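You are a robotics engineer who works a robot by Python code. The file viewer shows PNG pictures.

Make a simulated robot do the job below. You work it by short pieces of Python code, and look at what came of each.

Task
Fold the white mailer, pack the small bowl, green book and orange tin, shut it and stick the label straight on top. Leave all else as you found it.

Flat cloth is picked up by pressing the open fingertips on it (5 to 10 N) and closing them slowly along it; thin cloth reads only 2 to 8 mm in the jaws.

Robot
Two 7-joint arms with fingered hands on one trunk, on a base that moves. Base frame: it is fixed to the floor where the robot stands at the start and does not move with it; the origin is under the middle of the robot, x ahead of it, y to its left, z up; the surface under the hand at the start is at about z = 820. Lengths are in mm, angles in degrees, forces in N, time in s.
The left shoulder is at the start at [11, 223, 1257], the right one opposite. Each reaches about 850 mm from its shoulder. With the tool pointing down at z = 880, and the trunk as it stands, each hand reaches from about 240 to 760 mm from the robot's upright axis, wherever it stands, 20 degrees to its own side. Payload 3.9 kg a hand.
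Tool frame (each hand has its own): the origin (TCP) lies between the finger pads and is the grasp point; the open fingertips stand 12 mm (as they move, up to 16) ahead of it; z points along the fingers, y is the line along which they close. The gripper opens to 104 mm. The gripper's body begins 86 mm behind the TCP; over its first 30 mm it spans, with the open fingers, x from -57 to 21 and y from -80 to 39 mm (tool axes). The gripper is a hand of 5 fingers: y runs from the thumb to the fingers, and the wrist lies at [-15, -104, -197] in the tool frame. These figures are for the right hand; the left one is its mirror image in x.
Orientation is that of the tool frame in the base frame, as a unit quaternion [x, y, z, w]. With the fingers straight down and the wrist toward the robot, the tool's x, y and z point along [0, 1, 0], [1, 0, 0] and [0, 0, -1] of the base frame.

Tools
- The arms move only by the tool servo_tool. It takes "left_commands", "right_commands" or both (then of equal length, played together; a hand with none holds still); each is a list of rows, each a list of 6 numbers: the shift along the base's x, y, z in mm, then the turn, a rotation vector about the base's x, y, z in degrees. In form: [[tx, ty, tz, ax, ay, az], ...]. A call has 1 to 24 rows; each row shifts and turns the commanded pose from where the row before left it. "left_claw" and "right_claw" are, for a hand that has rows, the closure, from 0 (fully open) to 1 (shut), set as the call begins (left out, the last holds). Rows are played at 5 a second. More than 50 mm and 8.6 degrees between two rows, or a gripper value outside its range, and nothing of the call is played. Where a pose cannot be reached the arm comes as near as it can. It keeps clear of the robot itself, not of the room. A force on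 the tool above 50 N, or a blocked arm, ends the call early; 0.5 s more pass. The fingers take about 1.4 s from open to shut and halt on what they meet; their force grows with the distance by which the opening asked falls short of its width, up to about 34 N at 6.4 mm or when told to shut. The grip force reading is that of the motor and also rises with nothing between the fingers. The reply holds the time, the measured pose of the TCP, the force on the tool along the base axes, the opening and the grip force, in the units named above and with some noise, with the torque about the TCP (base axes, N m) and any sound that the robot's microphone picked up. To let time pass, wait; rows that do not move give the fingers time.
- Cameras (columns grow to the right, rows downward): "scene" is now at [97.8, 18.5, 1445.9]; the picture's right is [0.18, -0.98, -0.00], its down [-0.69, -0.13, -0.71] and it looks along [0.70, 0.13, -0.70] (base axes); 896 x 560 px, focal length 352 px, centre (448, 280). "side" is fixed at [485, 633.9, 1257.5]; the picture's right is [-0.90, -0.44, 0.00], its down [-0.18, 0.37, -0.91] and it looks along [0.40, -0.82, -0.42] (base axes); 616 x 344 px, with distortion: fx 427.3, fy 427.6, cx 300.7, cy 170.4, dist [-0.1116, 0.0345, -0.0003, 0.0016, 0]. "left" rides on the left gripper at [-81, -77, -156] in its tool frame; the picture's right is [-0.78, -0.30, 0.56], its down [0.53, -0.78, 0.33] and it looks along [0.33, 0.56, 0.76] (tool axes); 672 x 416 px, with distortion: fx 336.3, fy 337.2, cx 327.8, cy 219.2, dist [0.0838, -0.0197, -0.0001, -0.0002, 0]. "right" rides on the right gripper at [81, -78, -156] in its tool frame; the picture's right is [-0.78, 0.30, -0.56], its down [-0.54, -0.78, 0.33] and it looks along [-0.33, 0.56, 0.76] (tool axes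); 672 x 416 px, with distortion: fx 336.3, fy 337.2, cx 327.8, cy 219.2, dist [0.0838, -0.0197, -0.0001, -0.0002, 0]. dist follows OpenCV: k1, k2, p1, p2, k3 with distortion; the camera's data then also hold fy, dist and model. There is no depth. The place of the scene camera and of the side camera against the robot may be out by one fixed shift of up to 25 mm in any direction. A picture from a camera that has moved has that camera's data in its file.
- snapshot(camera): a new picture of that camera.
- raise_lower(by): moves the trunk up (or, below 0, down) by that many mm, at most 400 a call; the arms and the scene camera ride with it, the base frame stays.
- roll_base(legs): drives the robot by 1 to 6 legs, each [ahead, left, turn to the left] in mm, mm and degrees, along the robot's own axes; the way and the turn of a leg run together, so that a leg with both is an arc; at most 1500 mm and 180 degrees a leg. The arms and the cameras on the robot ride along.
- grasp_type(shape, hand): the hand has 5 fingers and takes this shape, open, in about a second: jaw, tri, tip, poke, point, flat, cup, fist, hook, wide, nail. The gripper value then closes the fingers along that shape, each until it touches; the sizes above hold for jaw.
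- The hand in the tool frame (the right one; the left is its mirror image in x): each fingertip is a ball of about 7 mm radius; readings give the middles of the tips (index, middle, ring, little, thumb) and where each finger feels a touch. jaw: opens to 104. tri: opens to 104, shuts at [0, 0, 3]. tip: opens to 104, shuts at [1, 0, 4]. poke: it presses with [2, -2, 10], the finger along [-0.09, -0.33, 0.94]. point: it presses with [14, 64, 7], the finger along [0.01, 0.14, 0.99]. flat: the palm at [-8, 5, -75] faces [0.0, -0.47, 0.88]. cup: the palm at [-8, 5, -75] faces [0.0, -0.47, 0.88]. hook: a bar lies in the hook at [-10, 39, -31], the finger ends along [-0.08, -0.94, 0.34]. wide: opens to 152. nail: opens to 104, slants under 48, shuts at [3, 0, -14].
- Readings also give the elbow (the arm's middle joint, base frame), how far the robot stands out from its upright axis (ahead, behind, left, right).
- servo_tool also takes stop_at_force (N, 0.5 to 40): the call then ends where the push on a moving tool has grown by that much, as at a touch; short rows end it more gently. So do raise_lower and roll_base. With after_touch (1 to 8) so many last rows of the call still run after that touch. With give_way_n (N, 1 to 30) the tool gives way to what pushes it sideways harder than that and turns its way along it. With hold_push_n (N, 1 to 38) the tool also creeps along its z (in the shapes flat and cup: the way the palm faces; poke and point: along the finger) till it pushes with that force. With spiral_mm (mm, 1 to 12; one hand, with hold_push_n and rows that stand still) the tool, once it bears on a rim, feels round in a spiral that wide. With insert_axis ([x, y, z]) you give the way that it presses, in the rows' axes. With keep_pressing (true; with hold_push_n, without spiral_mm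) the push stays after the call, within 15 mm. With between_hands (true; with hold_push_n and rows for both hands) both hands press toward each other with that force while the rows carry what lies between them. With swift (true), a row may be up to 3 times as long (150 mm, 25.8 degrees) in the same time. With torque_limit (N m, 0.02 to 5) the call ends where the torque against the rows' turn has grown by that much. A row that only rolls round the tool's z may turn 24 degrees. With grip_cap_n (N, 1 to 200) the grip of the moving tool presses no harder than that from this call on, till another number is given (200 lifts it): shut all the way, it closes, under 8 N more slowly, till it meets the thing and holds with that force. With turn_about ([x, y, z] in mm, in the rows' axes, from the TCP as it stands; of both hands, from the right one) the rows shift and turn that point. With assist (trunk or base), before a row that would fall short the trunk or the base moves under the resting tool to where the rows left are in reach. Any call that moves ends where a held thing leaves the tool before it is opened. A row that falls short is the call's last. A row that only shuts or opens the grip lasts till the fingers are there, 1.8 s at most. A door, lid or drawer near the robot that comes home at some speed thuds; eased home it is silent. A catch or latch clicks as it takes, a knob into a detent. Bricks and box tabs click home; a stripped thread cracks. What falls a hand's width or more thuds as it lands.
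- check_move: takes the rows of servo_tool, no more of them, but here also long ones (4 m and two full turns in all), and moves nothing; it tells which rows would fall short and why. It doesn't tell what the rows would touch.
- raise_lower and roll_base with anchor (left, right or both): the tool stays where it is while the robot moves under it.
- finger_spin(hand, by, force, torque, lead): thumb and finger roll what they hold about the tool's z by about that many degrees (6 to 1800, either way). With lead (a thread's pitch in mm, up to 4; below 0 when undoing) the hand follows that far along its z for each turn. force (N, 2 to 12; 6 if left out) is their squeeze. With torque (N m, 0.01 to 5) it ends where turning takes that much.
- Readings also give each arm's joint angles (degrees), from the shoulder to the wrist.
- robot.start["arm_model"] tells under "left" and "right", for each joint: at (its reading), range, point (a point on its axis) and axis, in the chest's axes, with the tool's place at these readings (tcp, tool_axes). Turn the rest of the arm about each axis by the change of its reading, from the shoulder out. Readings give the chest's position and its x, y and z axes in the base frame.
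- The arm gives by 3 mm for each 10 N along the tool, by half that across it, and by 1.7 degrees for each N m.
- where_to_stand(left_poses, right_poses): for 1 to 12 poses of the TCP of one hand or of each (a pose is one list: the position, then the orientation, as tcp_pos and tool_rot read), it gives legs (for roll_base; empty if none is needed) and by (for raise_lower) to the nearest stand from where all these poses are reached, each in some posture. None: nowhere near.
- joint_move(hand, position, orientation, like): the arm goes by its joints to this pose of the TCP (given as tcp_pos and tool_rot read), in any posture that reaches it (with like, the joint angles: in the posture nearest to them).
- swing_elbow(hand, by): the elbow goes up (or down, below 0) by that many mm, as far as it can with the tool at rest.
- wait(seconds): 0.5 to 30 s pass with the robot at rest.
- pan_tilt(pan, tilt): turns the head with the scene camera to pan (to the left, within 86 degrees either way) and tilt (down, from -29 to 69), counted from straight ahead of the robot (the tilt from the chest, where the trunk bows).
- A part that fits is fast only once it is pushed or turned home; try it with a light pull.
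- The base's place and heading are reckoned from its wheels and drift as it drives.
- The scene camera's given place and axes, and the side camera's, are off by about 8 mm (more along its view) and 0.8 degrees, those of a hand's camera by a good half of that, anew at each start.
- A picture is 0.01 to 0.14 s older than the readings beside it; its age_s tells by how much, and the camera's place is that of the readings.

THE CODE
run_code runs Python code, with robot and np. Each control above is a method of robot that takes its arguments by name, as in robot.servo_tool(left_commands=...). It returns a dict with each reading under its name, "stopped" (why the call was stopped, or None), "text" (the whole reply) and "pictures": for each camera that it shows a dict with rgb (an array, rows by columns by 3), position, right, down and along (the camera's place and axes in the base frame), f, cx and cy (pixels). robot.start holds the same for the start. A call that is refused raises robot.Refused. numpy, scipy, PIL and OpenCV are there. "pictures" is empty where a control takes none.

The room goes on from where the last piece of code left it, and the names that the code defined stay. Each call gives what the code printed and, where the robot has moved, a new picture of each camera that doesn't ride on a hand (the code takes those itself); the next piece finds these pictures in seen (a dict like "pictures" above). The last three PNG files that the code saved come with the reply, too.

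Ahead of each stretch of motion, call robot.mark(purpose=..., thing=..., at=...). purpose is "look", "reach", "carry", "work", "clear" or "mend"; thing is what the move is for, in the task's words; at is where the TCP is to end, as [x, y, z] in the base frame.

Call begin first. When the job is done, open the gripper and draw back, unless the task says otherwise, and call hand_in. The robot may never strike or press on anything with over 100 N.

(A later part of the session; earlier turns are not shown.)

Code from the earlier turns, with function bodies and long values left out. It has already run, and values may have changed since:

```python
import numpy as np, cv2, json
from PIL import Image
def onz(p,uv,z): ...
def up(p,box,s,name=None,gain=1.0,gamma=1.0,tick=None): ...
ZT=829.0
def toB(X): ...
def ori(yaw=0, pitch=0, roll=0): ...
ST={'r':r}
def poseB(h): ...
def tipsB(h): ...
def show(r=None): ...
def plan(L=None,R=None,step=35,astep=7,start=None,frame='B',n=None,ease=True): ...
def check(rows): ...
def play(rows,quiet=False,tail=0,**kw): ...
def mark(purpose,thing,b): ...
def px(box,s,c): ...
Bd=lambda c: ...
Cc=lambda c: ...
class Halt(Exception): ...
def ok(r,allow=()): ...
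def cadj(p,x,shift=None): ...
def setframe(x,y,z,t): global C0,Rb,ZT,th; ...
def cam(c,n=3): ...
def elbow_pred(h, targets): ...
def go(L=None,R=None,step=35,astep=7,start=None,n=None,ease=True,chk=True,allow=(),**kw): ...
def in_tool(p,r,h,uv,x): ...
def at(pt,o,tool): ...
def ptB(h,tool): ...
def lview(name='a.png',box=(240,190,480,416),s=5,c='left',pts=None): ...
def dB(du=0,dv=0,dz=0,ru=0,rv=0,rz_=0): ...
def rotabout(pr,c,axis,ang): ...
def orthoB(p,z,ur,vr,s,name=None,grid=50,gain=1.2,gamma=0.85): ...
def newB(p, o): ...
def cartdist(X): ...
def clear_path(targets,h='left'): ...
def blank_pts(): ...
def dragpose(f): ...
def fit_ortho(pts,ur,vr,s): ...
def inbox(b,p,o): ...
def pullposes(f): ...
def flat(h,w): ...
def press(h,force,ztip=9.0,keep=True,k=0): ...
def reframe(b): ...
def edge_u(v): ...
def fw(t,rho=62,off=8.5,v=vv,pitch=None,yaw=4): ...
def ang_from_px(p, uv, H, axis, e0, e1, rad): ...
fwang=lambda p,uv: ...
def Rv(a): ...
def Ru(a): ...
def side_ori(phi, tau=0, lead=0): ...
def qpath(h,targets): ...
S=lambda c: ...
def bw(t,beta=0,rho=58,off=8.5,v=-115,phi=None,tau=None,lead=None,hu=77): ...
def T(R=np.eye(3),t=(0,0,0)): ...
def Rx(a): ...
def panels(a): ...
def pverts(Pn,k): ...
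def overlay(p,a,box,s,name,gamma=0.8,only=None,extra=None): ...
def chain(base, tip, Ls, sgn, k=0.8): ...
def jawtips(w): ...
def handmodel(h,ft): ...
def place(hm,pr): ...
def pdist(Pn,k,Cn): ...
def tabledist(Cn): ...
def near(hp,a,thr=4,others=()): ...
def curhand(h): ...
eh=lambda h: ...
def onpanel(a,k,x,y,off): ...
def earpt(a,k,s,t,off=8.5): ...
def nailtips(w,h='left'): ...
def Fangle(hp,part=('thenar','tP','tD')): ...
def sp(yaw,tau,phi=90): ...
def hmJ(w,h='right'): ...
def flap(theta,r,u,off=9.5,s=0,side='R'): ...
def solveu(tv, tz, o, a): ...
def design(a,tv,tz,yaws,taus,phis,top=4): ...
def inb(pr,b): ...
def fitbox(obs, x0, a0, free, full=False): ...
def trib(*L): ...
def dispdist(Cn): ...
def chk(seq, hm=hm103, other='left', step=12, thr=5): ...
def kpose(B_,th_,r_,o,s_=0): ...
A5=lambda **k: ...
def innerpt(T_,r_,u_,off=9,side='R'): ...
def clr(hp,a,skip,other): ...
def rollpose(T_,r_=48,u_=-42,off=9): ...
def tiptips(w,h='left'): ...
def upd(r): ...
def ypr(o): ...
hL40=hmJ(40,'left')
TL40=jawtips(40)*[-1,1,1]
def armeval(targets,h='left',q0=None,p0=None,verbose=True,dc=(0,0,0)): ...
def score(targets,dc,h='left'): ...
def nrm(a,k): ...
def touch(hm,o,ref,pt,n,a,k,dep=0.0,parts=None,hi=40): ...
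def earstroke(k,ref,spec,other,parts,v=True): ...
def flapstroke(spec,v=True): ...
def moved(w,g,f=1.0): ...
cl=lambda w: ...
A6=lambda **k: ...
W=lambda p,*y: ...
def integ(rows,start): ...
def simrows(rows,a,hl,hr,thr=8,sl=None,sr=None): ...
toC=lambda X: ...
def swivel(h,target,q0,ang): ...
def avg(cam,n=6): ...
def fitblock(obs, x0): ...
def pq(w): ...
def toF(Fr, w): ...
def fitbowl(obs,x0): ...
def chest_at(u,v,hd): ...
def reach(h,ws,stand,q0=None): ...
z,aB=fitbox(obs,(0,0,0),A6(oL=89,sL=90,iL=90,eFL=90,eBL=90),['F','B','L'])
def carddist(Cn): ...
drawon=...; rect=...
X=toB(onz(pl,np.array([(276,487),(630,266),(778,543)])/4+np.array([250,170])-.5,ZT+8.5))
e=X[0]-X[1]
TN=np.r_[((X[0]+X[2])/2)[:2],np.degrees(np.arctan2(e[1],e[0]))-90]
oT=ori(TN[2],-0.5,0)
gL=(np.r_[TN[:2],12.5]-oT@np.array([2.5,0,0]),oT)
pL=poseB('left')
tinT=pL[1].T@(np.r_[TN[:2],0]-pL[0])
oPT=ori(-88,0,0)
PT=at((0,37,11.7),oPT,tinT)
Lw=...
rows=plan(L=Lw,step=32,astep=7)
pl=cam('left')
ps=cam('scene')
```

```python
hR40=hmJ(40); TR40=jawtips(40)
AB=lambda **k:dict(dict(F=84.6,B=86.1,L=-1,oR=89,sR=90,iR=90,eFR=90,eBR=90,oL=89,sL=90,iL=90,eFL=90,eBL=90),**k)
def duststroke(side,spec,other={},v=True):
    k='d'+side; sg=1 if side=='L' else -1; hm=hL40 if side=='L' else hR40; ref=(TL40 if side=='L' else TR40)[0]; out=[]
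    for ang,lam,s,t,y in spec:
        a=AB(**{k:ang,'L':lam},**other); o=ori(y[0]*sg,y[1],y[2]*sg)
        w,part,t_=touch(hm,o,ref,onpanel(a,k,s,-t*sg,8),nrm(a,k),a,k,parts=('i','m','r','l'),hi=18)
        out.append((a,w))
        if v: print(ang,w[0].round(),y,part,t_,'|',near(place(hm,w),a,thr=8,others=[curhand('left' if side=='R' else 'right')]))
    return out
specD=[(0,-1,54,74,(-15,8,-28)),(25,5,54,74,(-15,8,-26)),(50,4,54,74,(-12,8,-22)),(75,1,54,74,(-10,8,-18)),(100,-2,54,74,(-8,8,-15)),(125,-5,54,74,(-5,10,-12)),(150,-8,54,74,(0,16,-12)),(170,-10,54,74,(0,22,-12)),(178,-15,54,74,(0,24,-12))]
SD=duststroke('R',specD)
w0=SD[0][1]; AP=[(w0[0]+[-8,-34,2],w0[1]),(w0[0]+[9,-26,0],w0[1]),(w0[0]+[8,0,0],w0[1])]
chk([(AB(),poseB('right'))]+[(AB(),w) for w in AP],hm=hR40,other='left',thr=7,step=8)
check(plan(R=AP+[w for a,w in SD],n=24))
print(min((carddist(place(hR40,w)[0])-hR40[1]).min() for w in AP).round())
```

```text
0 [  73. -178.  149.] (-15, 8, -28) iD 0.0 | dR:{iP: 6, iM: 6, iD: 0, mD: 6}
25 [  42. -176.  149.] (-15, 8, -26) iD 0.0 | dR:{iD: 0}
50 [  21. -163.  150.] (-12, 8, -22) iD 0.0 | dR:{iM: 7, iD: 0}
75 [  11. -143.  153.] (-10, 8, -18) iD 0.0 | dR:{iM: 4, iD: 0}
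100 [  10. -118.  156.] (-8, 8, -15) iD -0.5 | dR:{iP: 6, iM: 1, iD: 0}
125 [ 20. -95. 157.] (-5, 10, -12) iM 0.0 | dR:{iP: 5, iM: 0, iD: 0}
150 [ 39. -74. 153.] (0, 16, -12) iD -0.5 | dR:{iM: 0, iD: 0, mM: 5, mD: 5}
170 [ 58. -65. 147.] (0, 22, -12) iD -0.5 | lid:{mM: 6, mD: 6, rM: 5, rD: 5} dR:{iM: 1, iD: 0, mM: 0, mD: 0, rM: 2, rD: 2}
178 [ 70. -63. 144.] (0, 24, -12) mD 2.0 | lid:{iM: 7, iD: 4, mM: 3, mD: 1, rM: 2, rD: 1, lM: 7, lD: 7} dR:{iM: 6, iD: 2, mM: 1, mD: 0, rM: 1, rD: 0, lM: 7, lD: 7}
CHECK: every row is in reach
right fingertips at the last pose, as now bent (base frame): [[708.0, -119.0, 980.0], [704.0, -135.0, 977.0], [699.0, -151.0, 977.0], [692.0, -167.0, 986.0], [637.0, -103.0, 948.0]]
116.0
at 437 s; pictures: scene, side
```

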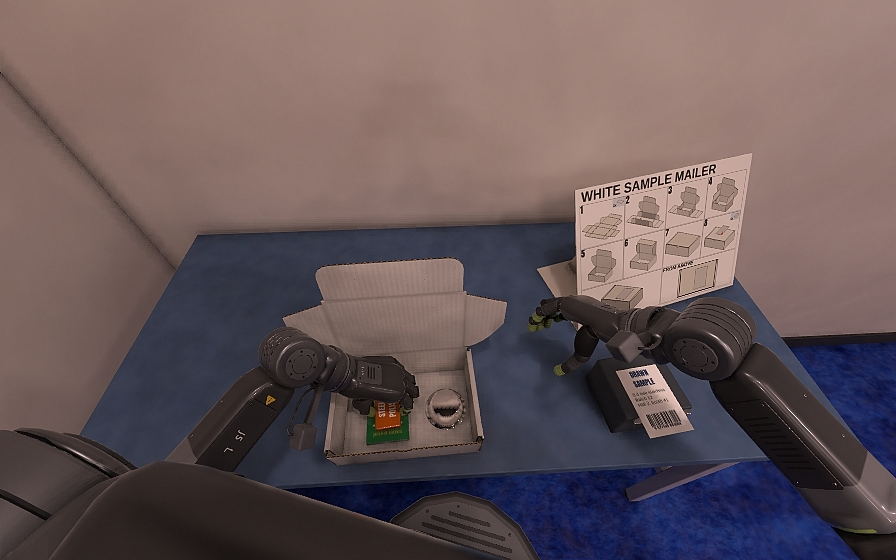

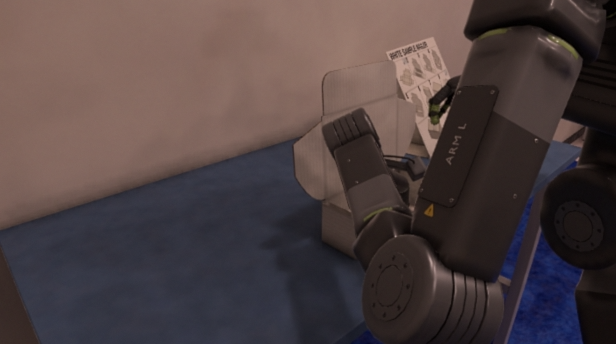

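```python
mark('work','white mailer: hold the box down',poseB('left')[0])
ok(play({'left_commands':[dB(0,0,-3),dB(0,0,-3),dB(0,0,-2),dB()]},hold_push_n=22,keep_pressing=True))
mark('work','white mailer: fold the right dust flap',SD[3][1][0])
go(R=AP+[w for a,w in SD[1:4]],step=17,astep=6,right_claw=cl(40))
print(tipsB('right').round(1))
ps=cam('scene'); overlay(ps,SD[3][0],(275,245,545,470),4.4,'b.png',only=['front','back','lid','dR','dL','tuck'])
pr=cam('right'); overlay(pr,SD[3][0],(0,0,672,416),1.8,'a.png',gamma=0.7,only=['lid','dR','back'])
```

```text
t 438.4 stopped None
l B [-2.9 30.9 21.5] ypr [-87.6   0.3   0.3] F [-0.6  0.6 23.8] M [0.01 0.16 0.02] w 39.3 g 9.9 jaw
r B [  23.7 -236.5  154.5] ypr [14.8  5.2 21.8] F [-1.1 -0.1 -0.8] M [-0.01 -0.    0.05] w 65.1 g 0.1 jaw
  | left_still pressing with: 22
  | left_touch: [[-9.3, 22.6, 8.2], [11.9, 18.2, 3.7], [27.2, 18.2, 0.2], -, [-1.9, -30.9, 7.0]]
  | left joints allow a turn about the tool's z of: [260.0, -40.0]
  | stops so far: 2
t 441.3 stopped None
l B [-3.  31.  21.5] ypr [-87.8   0.3   0.3] F [-1.7  2.6 21.7] M [-0.04  0.2  -0.03] w 39.3 g 9.8 jaw
r B [  10.7 -144.9  153.5] ypr [ 9.5  8.1 17.9] F [ 2.9 -4.1 -1.6] M [-0.03  0.04 -0.09] w 41.4 g 0.1 jaw
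  | left_still pressing with: 22
  | left_touch: [[-8.6, 22.4, 8.7], [10.4, 18.1, 3.9], [27.5, 18.3, -0.4], -, [-1.5, -29.1, 5.5]]
  | right_touch: [[9.4, 24.2, 5.1], -, -, -, -]
  | right joints allow a turn about the tool's z of: [50.0, -230.0]
  | stops so far: 2
[[  36.  -134.7  154.9]
 [  39.3 -149.8  150.3]
 [  43.  -164.9  149.2]
 [  46.7 -183.2  156.1]
 [ -16.8 -148.8  147.1]]
at 442 s; pictures: scene, side, b.png, a.png
```

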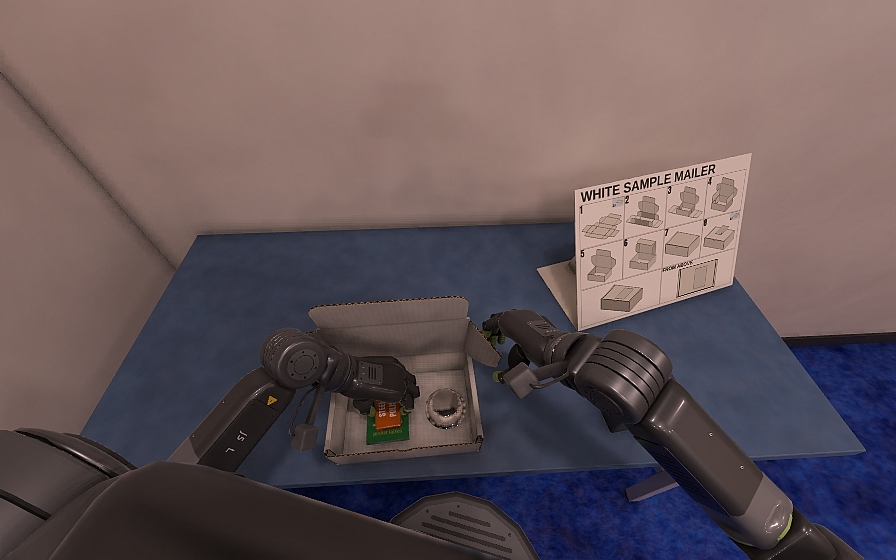

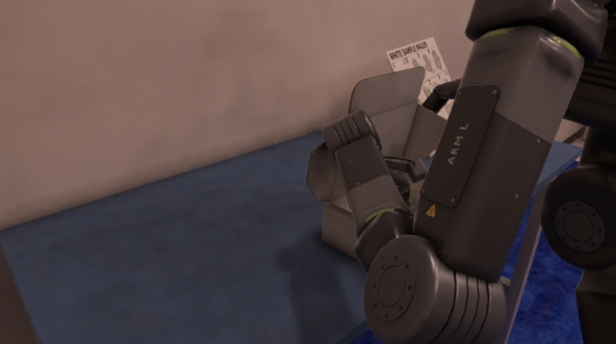

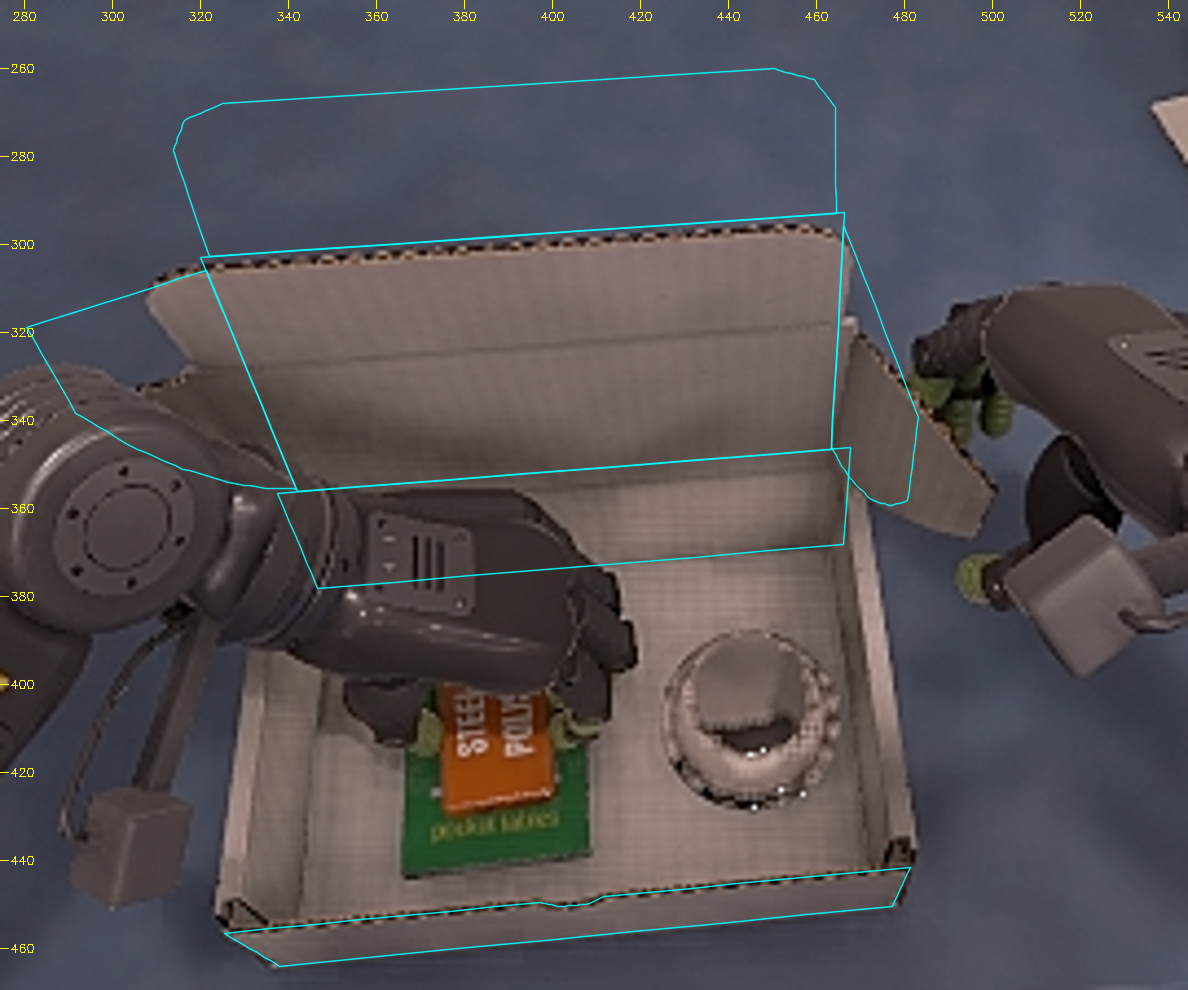

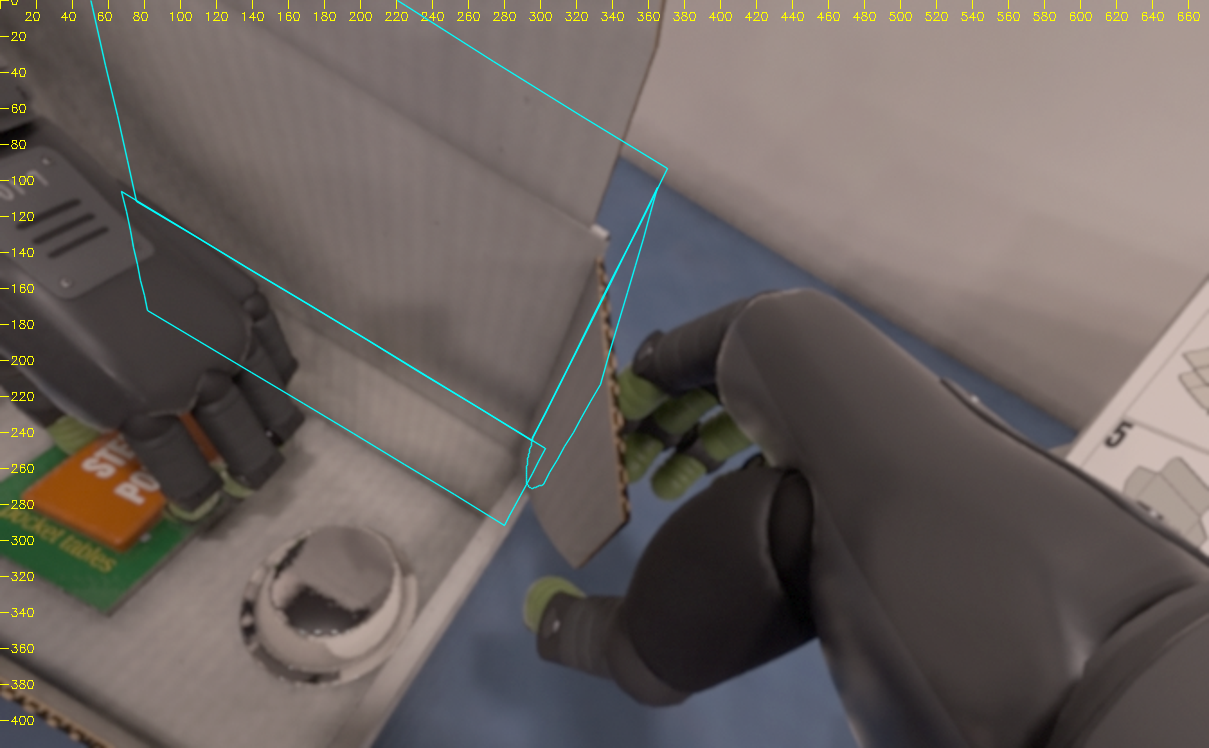

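```python
obs=[(ps,(275,245),4.4,[('lid',150,-110,853,320),('dR',68,119,996,490),('dR',68,66,976,535),('front',0,-119,274,966),('front',0,119,903,906),('front',77,118,912,868),('front',66,0,572,905)]),
(pr,(0,0),1.8,[('lid',150,-110,604,236),('dR',68,119,630,517),('dR',68,66,580,567)])]
z,a_=fitbox(obs,(0,0,0),AB(L=18,dR=60),['L','dR','B'])
Pn=panels(a_); A_=Pn['dR'][0]; print((A_[:3,:3].T@(tipsB('right')-A_[:3,3]).T).T.round(1)); print(pverts(Pn,'dR').round(1))
print(near(curhand('left'),a_,thr=15))
```

```text
pose [-0.3  1.6  0.4] {'L': 4.5, 'dR': 49.7, 'B': 95.0} rms 0.78 max 2.4
[[ 32.   80.8  -5.2]
 [ 39.9  75.7 -18.3]
 [ 47.   74.  -32.1]
 [ 55.2  80.3 -49.2]
 [ 81.9  81.9  18.5]]
[[  69.8 -110.    80.7]
 [  60.5 -117.8   81.1]
 [  49.5 -126.2   86.4]
 [  36.3 -135.9   96.3]
 [  21.8 -145.6  113.2]
 [   8.1 -154.   135.2]
 [  -0.7 -154.   187.4]
 [  46.4 -110.   219.7]]
base:{iD: 9, mD: 8, rD: 14, tD: 9} lid:{lP: 15, palm: 6, wrist: 7, J6: -19} dL:{wrist: 7, J6: -25} tuck:{J6: -17} table:mD 10
at 442 s; pictures: none, as the robot has not moved
```

```python
mark('work','white mailer: fold the right dust flap',SD[-1][1][0])
go(R=[W((4,-128,155),8,8,16)]+[w for a,w in SD[4:]],step=13,astep=5)
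print(tipsB('right').round(1))
ps=cam('scene'); overlay(ps,SD[-1][0],(275,215,545,470),4,'b.png',only=['front','back','lid','dR','dL','tuck'])
pr=cam('right'); overlay(pr,SD[-1][0],(0,0,672,416),1.8,'a.png',gamma=0.7,only=['lid','dR','back'])
```

```text
t 444.3 stopped None
l B [-2.8 31.2 21.5] ypr [-87.6   0.3   0.4] F [ 0.4  0.8 21.1] M [-0.02  0.14  0.  ] w 39.3 g 9.8 jaw
r B [ 69.  -59.9 145.4] ypr [ 0.3 24.2 11.9] F [-2.9 -1.5  0.6] M [ 0.01 -0.08 -0.09] w 40.1 g 0.1 jaw
  | left_still pressing with: 22
  | left_touch: [[-10.2, 21.9, 9.7], [10.9, 17.3, 4.2], [27.0, 18.2, -0.2], -, [-1.9, -31.1, 5.6]]
  | right_touch: [-, [-10.5, 44.7, -1.0], -, -, -]
  | right joints allow a turn about the tool's z of: [30.0, -80.0]
  | stops so far: 2
[[  94.8  -53.1  153.9]
 [  95.4  -69.9  150.4]
 [  96.7  -85.5  151.6]
 [  94.7 -103.3  160.2]
 [  44.1  -59.6  131.5]]
at 444 s; pictures: scene, side, b.png, a.png
```

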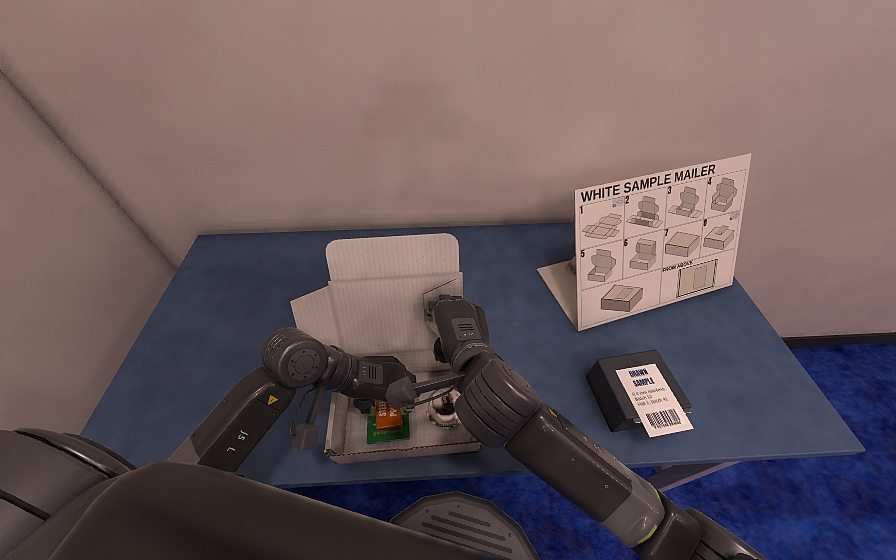

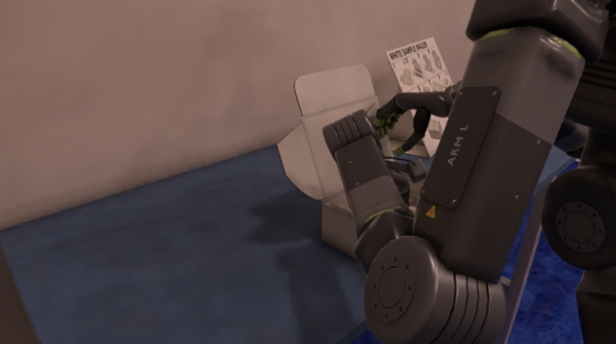

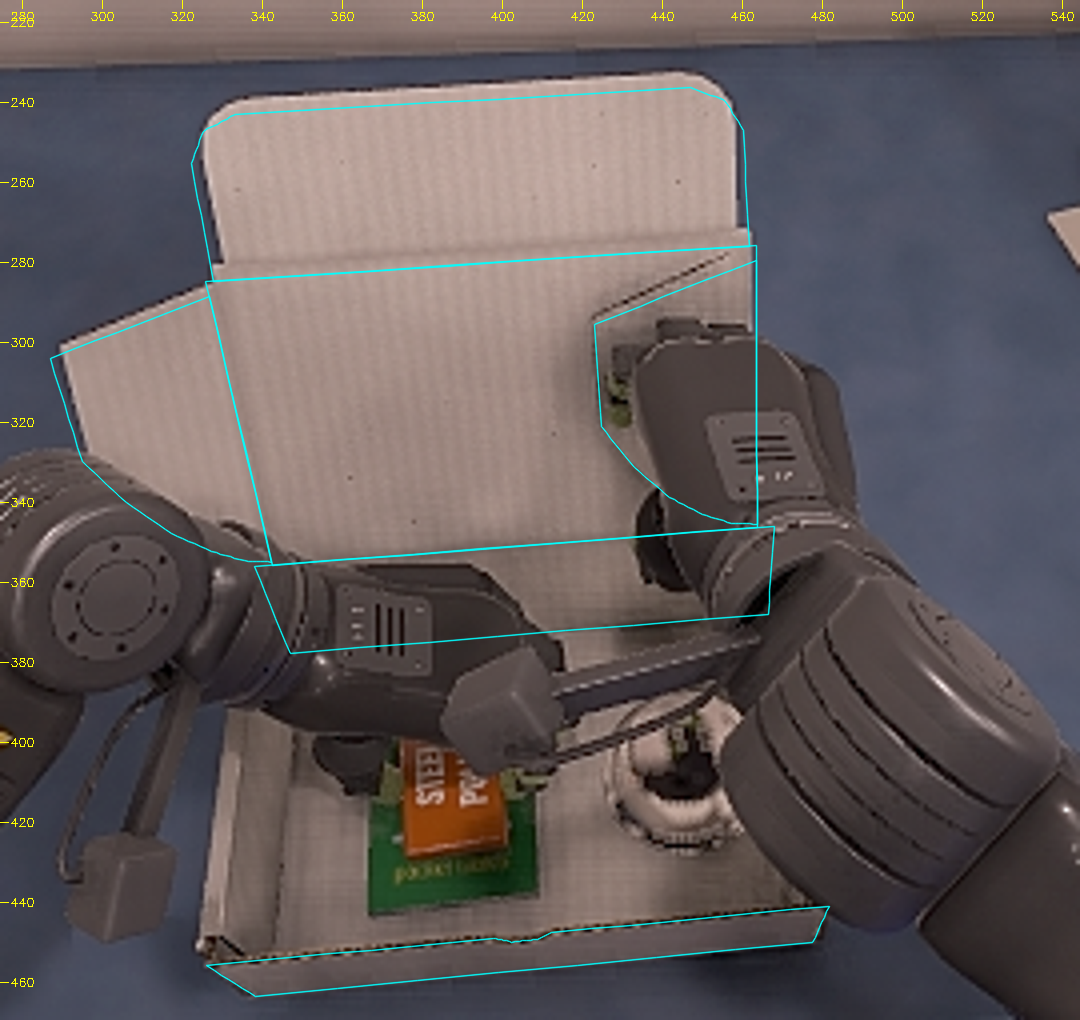

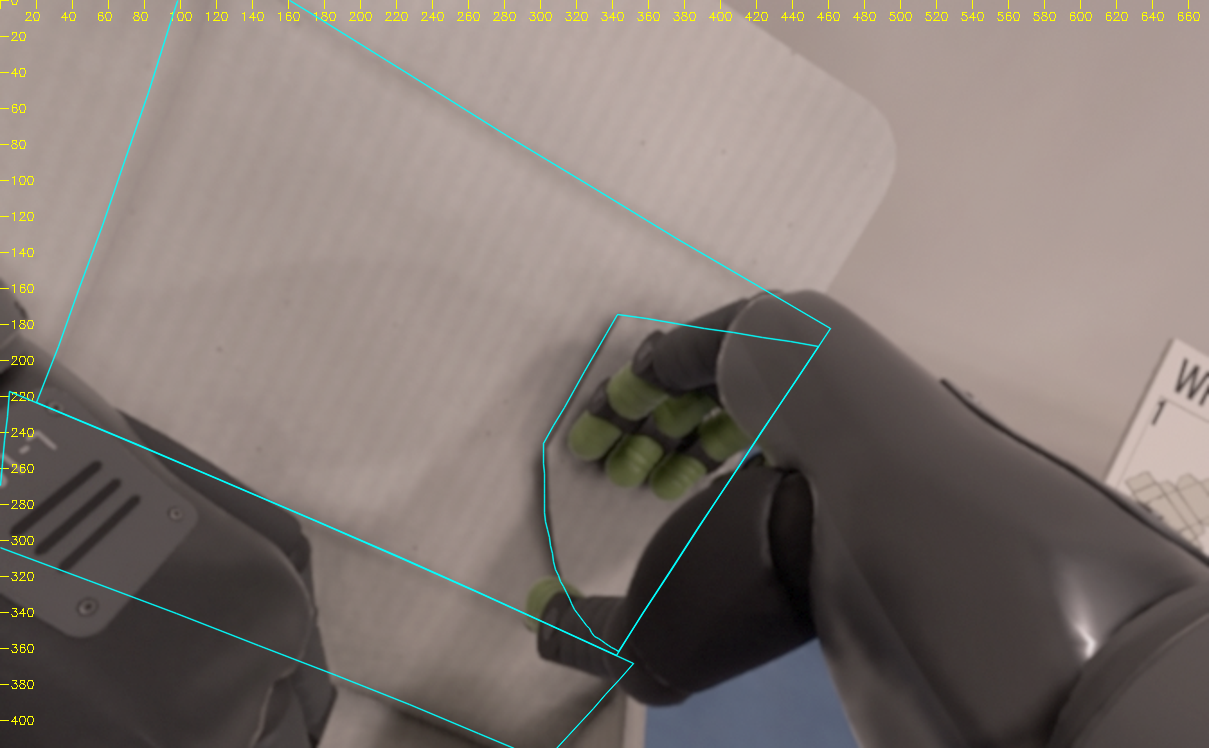

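```python
X=toB(onz(cam('scene'),[(445.5,404)],ZT+29)); print('bowl top',X.round())
hR14=hmJ(14)
for y,p in [(20,(-8,-64)),(30,(-10,-62)),(10,(-10,-60)),(40,(-10,-62))]:
    w=W((p[0],p[1],39),y,0,0)
    print(y,p,[ (d,near(place(hR14,w),AB(dR=d),thr=8)) for d in (95,110)])
RB=W((-9,-63,39),25,0,0)
specDL=[(0,-1,46,46,(-15,8,-30)),(25,6,46,46,(-15,8,-28)),(50,6,46,46,(-12,8,-24)),(75,3,46,47,(-10,8,-20)),(100,-1,47,49,(-8,8,-16)),(125,-5,48,52,(-5,10,-12)),(150,-8,49,55,(0,16,-12)),(170,-11,49,56,(0,22,-12)),(178,-17,49,56,(0,24,-12))]
SDL=duststroke('L',specDL,{'dR':100},v=False)
for a,w in SDL: print(a['dL'],w[0].round(),near(place(hL40,w),a,thr=8,others=[place(hR14,RB)]))
```

```text
bowl top [[ -3. -69.  29.]]
20 (-8, -64) [(95, 'dR:{lP: 0, palm: -5} inR:{lD: 7}'), (110, 'dR:{rP: 4, lP: 0, palm: -3} inR:{lD: 7}')]
30 (-10, -62) [(95, 'dR:{lP: 6, palm: -1}'), (110, 'dR:{lP: -3, palm: -8}')]
10 (-10, -60) [(95, 'dR:{lP: 5, palm: 1} inR:{lM: 8, lD: 7}'), (110, 'dR:{rP: 7, lP: 8, palm: 4} inR:{lM: 8, lD: 7}')]
40 (-10, -62) [(95, 'dR:{palm: -2}'), (110, 'dR:{lP: 0, palm: -7}')]
0 [ 70. 170. 120.] dL:{iP: 2, iM: 6, iD: 0, mD: 7}
25 [ 45. 169. 121.] dL:{iD: 0}
50 [ 26. 158. 121.] dL:{iD: 0}
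75 [ 16. 141. 124.] dL:{iM: 5, iD: -1}
100 [ 14. 120. 130.] dL:{iP: 7, iM: 1, iD: 0}
125 [ 21.  98. 135.] dL:{iP: 5, iM: 0, iD: 0}
150 [ 37.  78. 134.] dL:{iM: 0, iD: 0, mM: 5, mD: 5}
170 [ 56.  70. 129.] lid:{iD: 8, mM: 5, mD: 5, rM: 4, rD: 4} dL:{iM: 2, iD: 0, mM: 0, mD: 0, rM: 2, rD: 2}
178 [ 66.  68. 127.] lid:{iM: 8, iD: 4, mM: 3, mD: 1, rM: 2, rD: 1, lD: 8} dL:{iM: 6, iD: 2, mM: 2, mD: 0, rM: 2, rD: 0, lD: 8} hand:cam-cam 22
at 444 s; pictures: none, as the robot has not moved
```

```python
RB=W((-6,-67,41),20,0,0)
mark('work','white mailer: hold the box down',RB[0])
go(R=[W((40,-62,128),4,18,9),W((10,-64,92),14,8,4),W((-5,-67,58),20,0,0),RB],step=22,astep=6,right_claw=cl(16))
print(tipsB('right').round(1))
press('right',24,ztip=36.5); print(tipsB('right').round(1))
pL=poseB('left'); w0=SDL[0][1]
LX=[(pL[0]+[0,3,85],pL[1]),W((-5,130,130),-65,3,-10),W((15,215,128),-30,6,-25),(w0[0]+[-6,40,2],w0[1]),(w0[0]+[10,30,0],w0[1]),(w0[0]+[8,0,0],w0[1])]
chk([(AB(dR=125),w) for w in LX],hm=hL40,other='right',thr=7,step=10)
check(plan(L=LX+[w for a,w in SDL[1:]],n=24))
ps=cam('scene'); overlay(ps,AB(dR=125),(275,215,545,470),4,'b.png',only=['front','back','lid','dR','dL','tuck'])
```

```text
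t 446.4 stopped None
l B [-2.9 31.2 21.5] ypr [-87.7   0.4   0.3] F [-0.8  0.4 21.1] M [-0.02  0.12  0.02] w 39.3 g 9.9 jaw
r B [ -6.2 -67.   43.5] ypr [20.3 -0.4  0.3] F [ 0.5 -0.   4.1] M [0.03 0.06 0.  ] w 16.7 g 0.1 jaw
  | left_still pressing with: 22
  | left_touch: [[-9.1, 22.5, 9.3], [9.9, 17.5, 4.0], [26.6, 18.3, 0.0], -, [-2.2, -30.8, 5.9]]
  | right_touch: [[10.0, 14.4, 11.7], [-6.1, 13.1, 12.3], -, -, [3.9, -18.0, 12.3]]
  | right joints allow a turn about the tool's z of: [50.0, -220.0]
  | stops so far: 2
[[   5.2  -57.    39.8]
 [  11.7  -72.2   39.1]
 [  17.8  -87.6   43.3]
 [  24.2 -100.8   54.8]
 [ -21.   -72.4   41.3]]
t 448.0 stopped None
l B [-2.9 31.2 21.5] ypr [-87.7   0.4   0.3] F [ 0.4  1.3 20.7] M [-0.01  0.1  -0.03] w 39.3 g 10.0 jaw
r B [ -4.3 -64.6  42.5] ypr [20.2  0.7  0.5] F [ 1.   0.3 20.1] M [ 0.11 -0.03  0.01] w 14.2 g 0.1 jaw
  | left_mean force: [-0.48, 0.65, 21.48]
  | left_still pressing with: 22
  | left_touch: [[-9.3, 22.1, 8.7], [11.7, 17.8, 4.5], [26.6, 18.1, -0.1], -, [-2.0, -30.7, 6.5]]
  | right_mean force: [0.56, 0.09, 20.14]
  | right_still pressing with: 24
  | right_touch: [[10.1, 9.7, 9.6], [-7.4, 8.6, 10.4], -, -, [4.4, -9.8, 10.5]]
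  | right joints allow a turn about the tool's z of: [50.0, -220.0]
  | stops so far: 2
[[  4.  -55.5  40.7]
 [ 10.6 -71.3  39.2]
 [ 19.7 -84.8  42.6]
 [ 25.8 -98.6  53.9]
 [-11.8 -65.5  40.9]]
CHECK: left hand would fall short: row 20, 21 (row 20: joint 4, 7 at its end (1 is at the shoulder); short by 13.0 mm and 3.0 degrees; another posture of the arm reaches the last pose; with assist the robot looks for a place from which the rows are in reach)
left fingertips at the last pose, as now bent (base frame): [[726.0, 0.0, 946.0], [733.0, 15.0, 943.0], [738.0, 31.0, 944.0], [736.0, 49.0, 950.0], [680.0, 21.0, 924.0]]
at 448 s; pictures: scene, side, b.png
```

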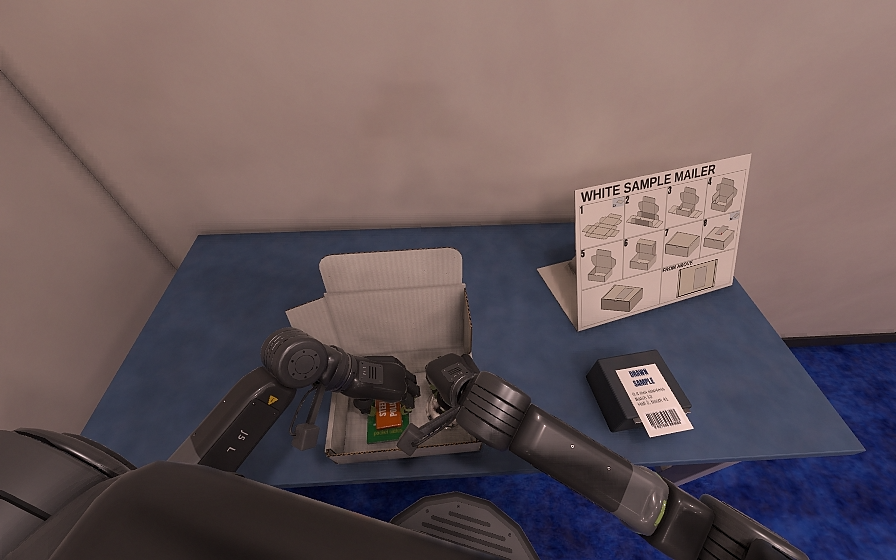

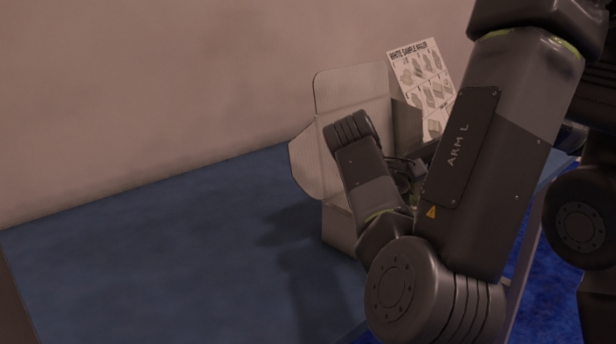

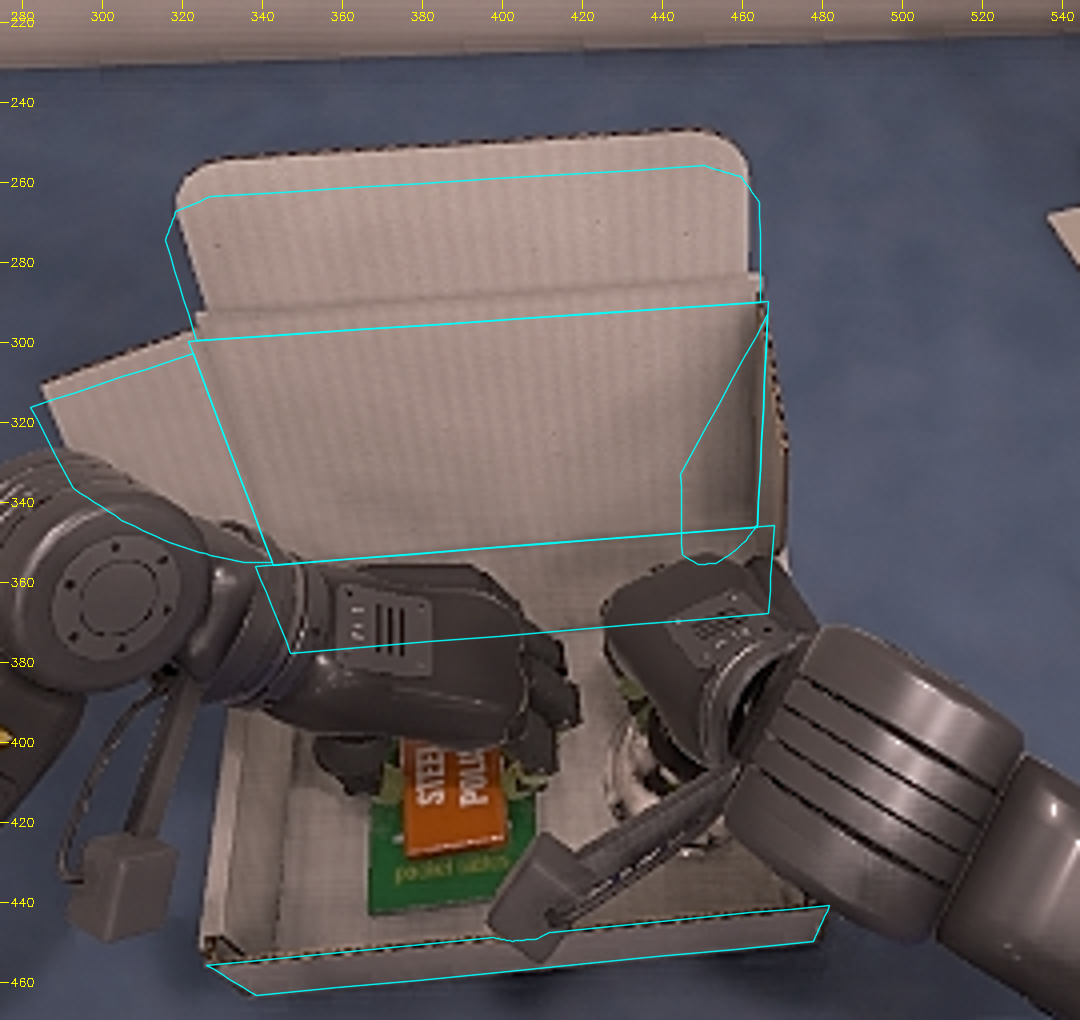

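```python
names=['upd','ok','show','poseB','tipsB','ori','W','at','go','plan','play','check','dB','press','cl','mark','cam','up','overlay','drawon','fitbox','reframe','setframe','toF','onz','trib','proj','panels','onpanel','nrm','touch','duststroke','hmJ','place','curhand','near','chk','simrows','integ','armeval','cartdist','carddist','dispdist','moved','AB']
show()
```

```text
t 448.0 stopped None
l B [-2.9 31.2 21.5] ypr [-87.7   0.4   0.3] F [ 0.4  1.3 20.7] M [-0.01  0.1  -0.03] w 39.3 g 10.0 jaw
r B [ -4.3 -64.6  42.5] ypr [20.2  0.7  0.5] F [ 1.   0.3 20.1] M [ 0.11 -0.03  0.01] w 14.2 g 0.1 jaw
  | left_mean force: [-0.48, 0.65, 21.48]
  | left_still pressing with: 22
  | left_touch: [[-9.3, 22.1, 8.7], [11.7, 17.8, 4.5], [26.6, 18.1, -0.1], -, [-2.0, -30.7, 6.5]]
  | right_mean force: [0.56, 0.09, 20.14]
  | right_still pressing with: 24
  | right_touch: [[10.1, 9.7, 9.6], [-7.4, 8.6, 10.4], -, -, [4.4, -9.8, 10.5]]
  | right joints allow a turn about the tool's z of: [50.0, -220.0]
  | stops so far: 2
at 448 s; pictures: none, as the robot has not moved
```

```python
ps=cam('scene'); pl=cam('left'); pr=cam('right'); pd=cam('side')
up(ps,(0,0,896,560),1.6,'a.png',gamma=0.8,tick=50)
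aN=AB(L=-7,dR=89)
overlay(ps,aN,(330,150,680,480),3,'b.png')
im=np.hstack([up(pl,(0,0,672,416),1.2,gamma=0.8),up(pr,(0,0,672,416),1.2,gamma=0.8)]); Image.fromarray(im).save('c.png')
print(ST['r']['text'])
```

```text
time: 448.0
left_tcp_pos: [630.7, -3.0, 841.7]
left_tool_rot: [0.991, -0.134, 0.002, 0.004]
left_contact_force: [0.8, 1.1, 20.7]
left_mean force: [-0.48, 0.65, 21.48]
left_still pressing with: 22
left_moment: [0.02, 0.1, -0.03]
left_gripper_width: 39.3
left_grip_force: 10.0
left_shape: jaw
left_fingertips: [[-6.0, 23.7, 4.0], [11.6, 24.4, 4.4], [27.5, 24.4, -1.2], [42.0, 20.6, -12.4], [-0.5, -32.3, 2.5]]
left_touch: [[-9.3, 22.1, 8.7], [11.7, 17.8, 4.5], [26.6, 18.1, -0.1], -, [-2.0, -30.7, 6.5]]
left_joint angles: [-17.0, 28.8, -4.0, 123.5, -125.3, 76.2, 130.2]
left_elbow: [500.2, 336.8, 998.5]
right_tcp_pos: [600.2, -93.8, 862.7]
right_tool_rot: [0.692, 0.722, 0.007, 0.001]
right_contact_force: [1.1, 0.0, 20.1]
right_mean force: [0.56, 0.09, 20.14]
right_still pressing with: 24
right_moment: [0.1, -0.06, 0.01]
right_gripper_width: 14.2
right_grip_force: 0.1
right_shape: jaw
right_fingertips: [[5.7, 10.9, 2.0], [-11.5, 11.6, 3.3], [-27.3, 15.6, -0.1], [-42.2, 16.7, -11.6], [1.7, -7.4, 1.5]]
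right_touch: [[10.1, 9.7, 9.6], [-7.4, 8.6, 10.4], -, -, [4.4, -9.8, 10.5]]
right_joint angles: [24.5, 11.7, -71.3, 111.5, 5.8, -76.4, 37.8]
right_elbow: [269.5, -301.9, 989.1]
right joints allow a turn about the tool's z of: [50.0, -220.0]
trunk travel left (down, up): [-394.0, -3.0]
robot x, y, heading: [312.2, -1.8, -37.6]
stands out: [352.0, 300.0, 452.0, 337.0]
chest position: [285.7, 23.0, 1279.7]
chest axes: [[0.7944, -0.6074, 0.0027], [0.6074, 0.7944, 0.0], [-0.0021, 0.0016, 1.0]]
head pan, tilt: [15.0, 50.0]
stops so far: 2
at 448 s; pictures: a.png, b.png, c.png
```

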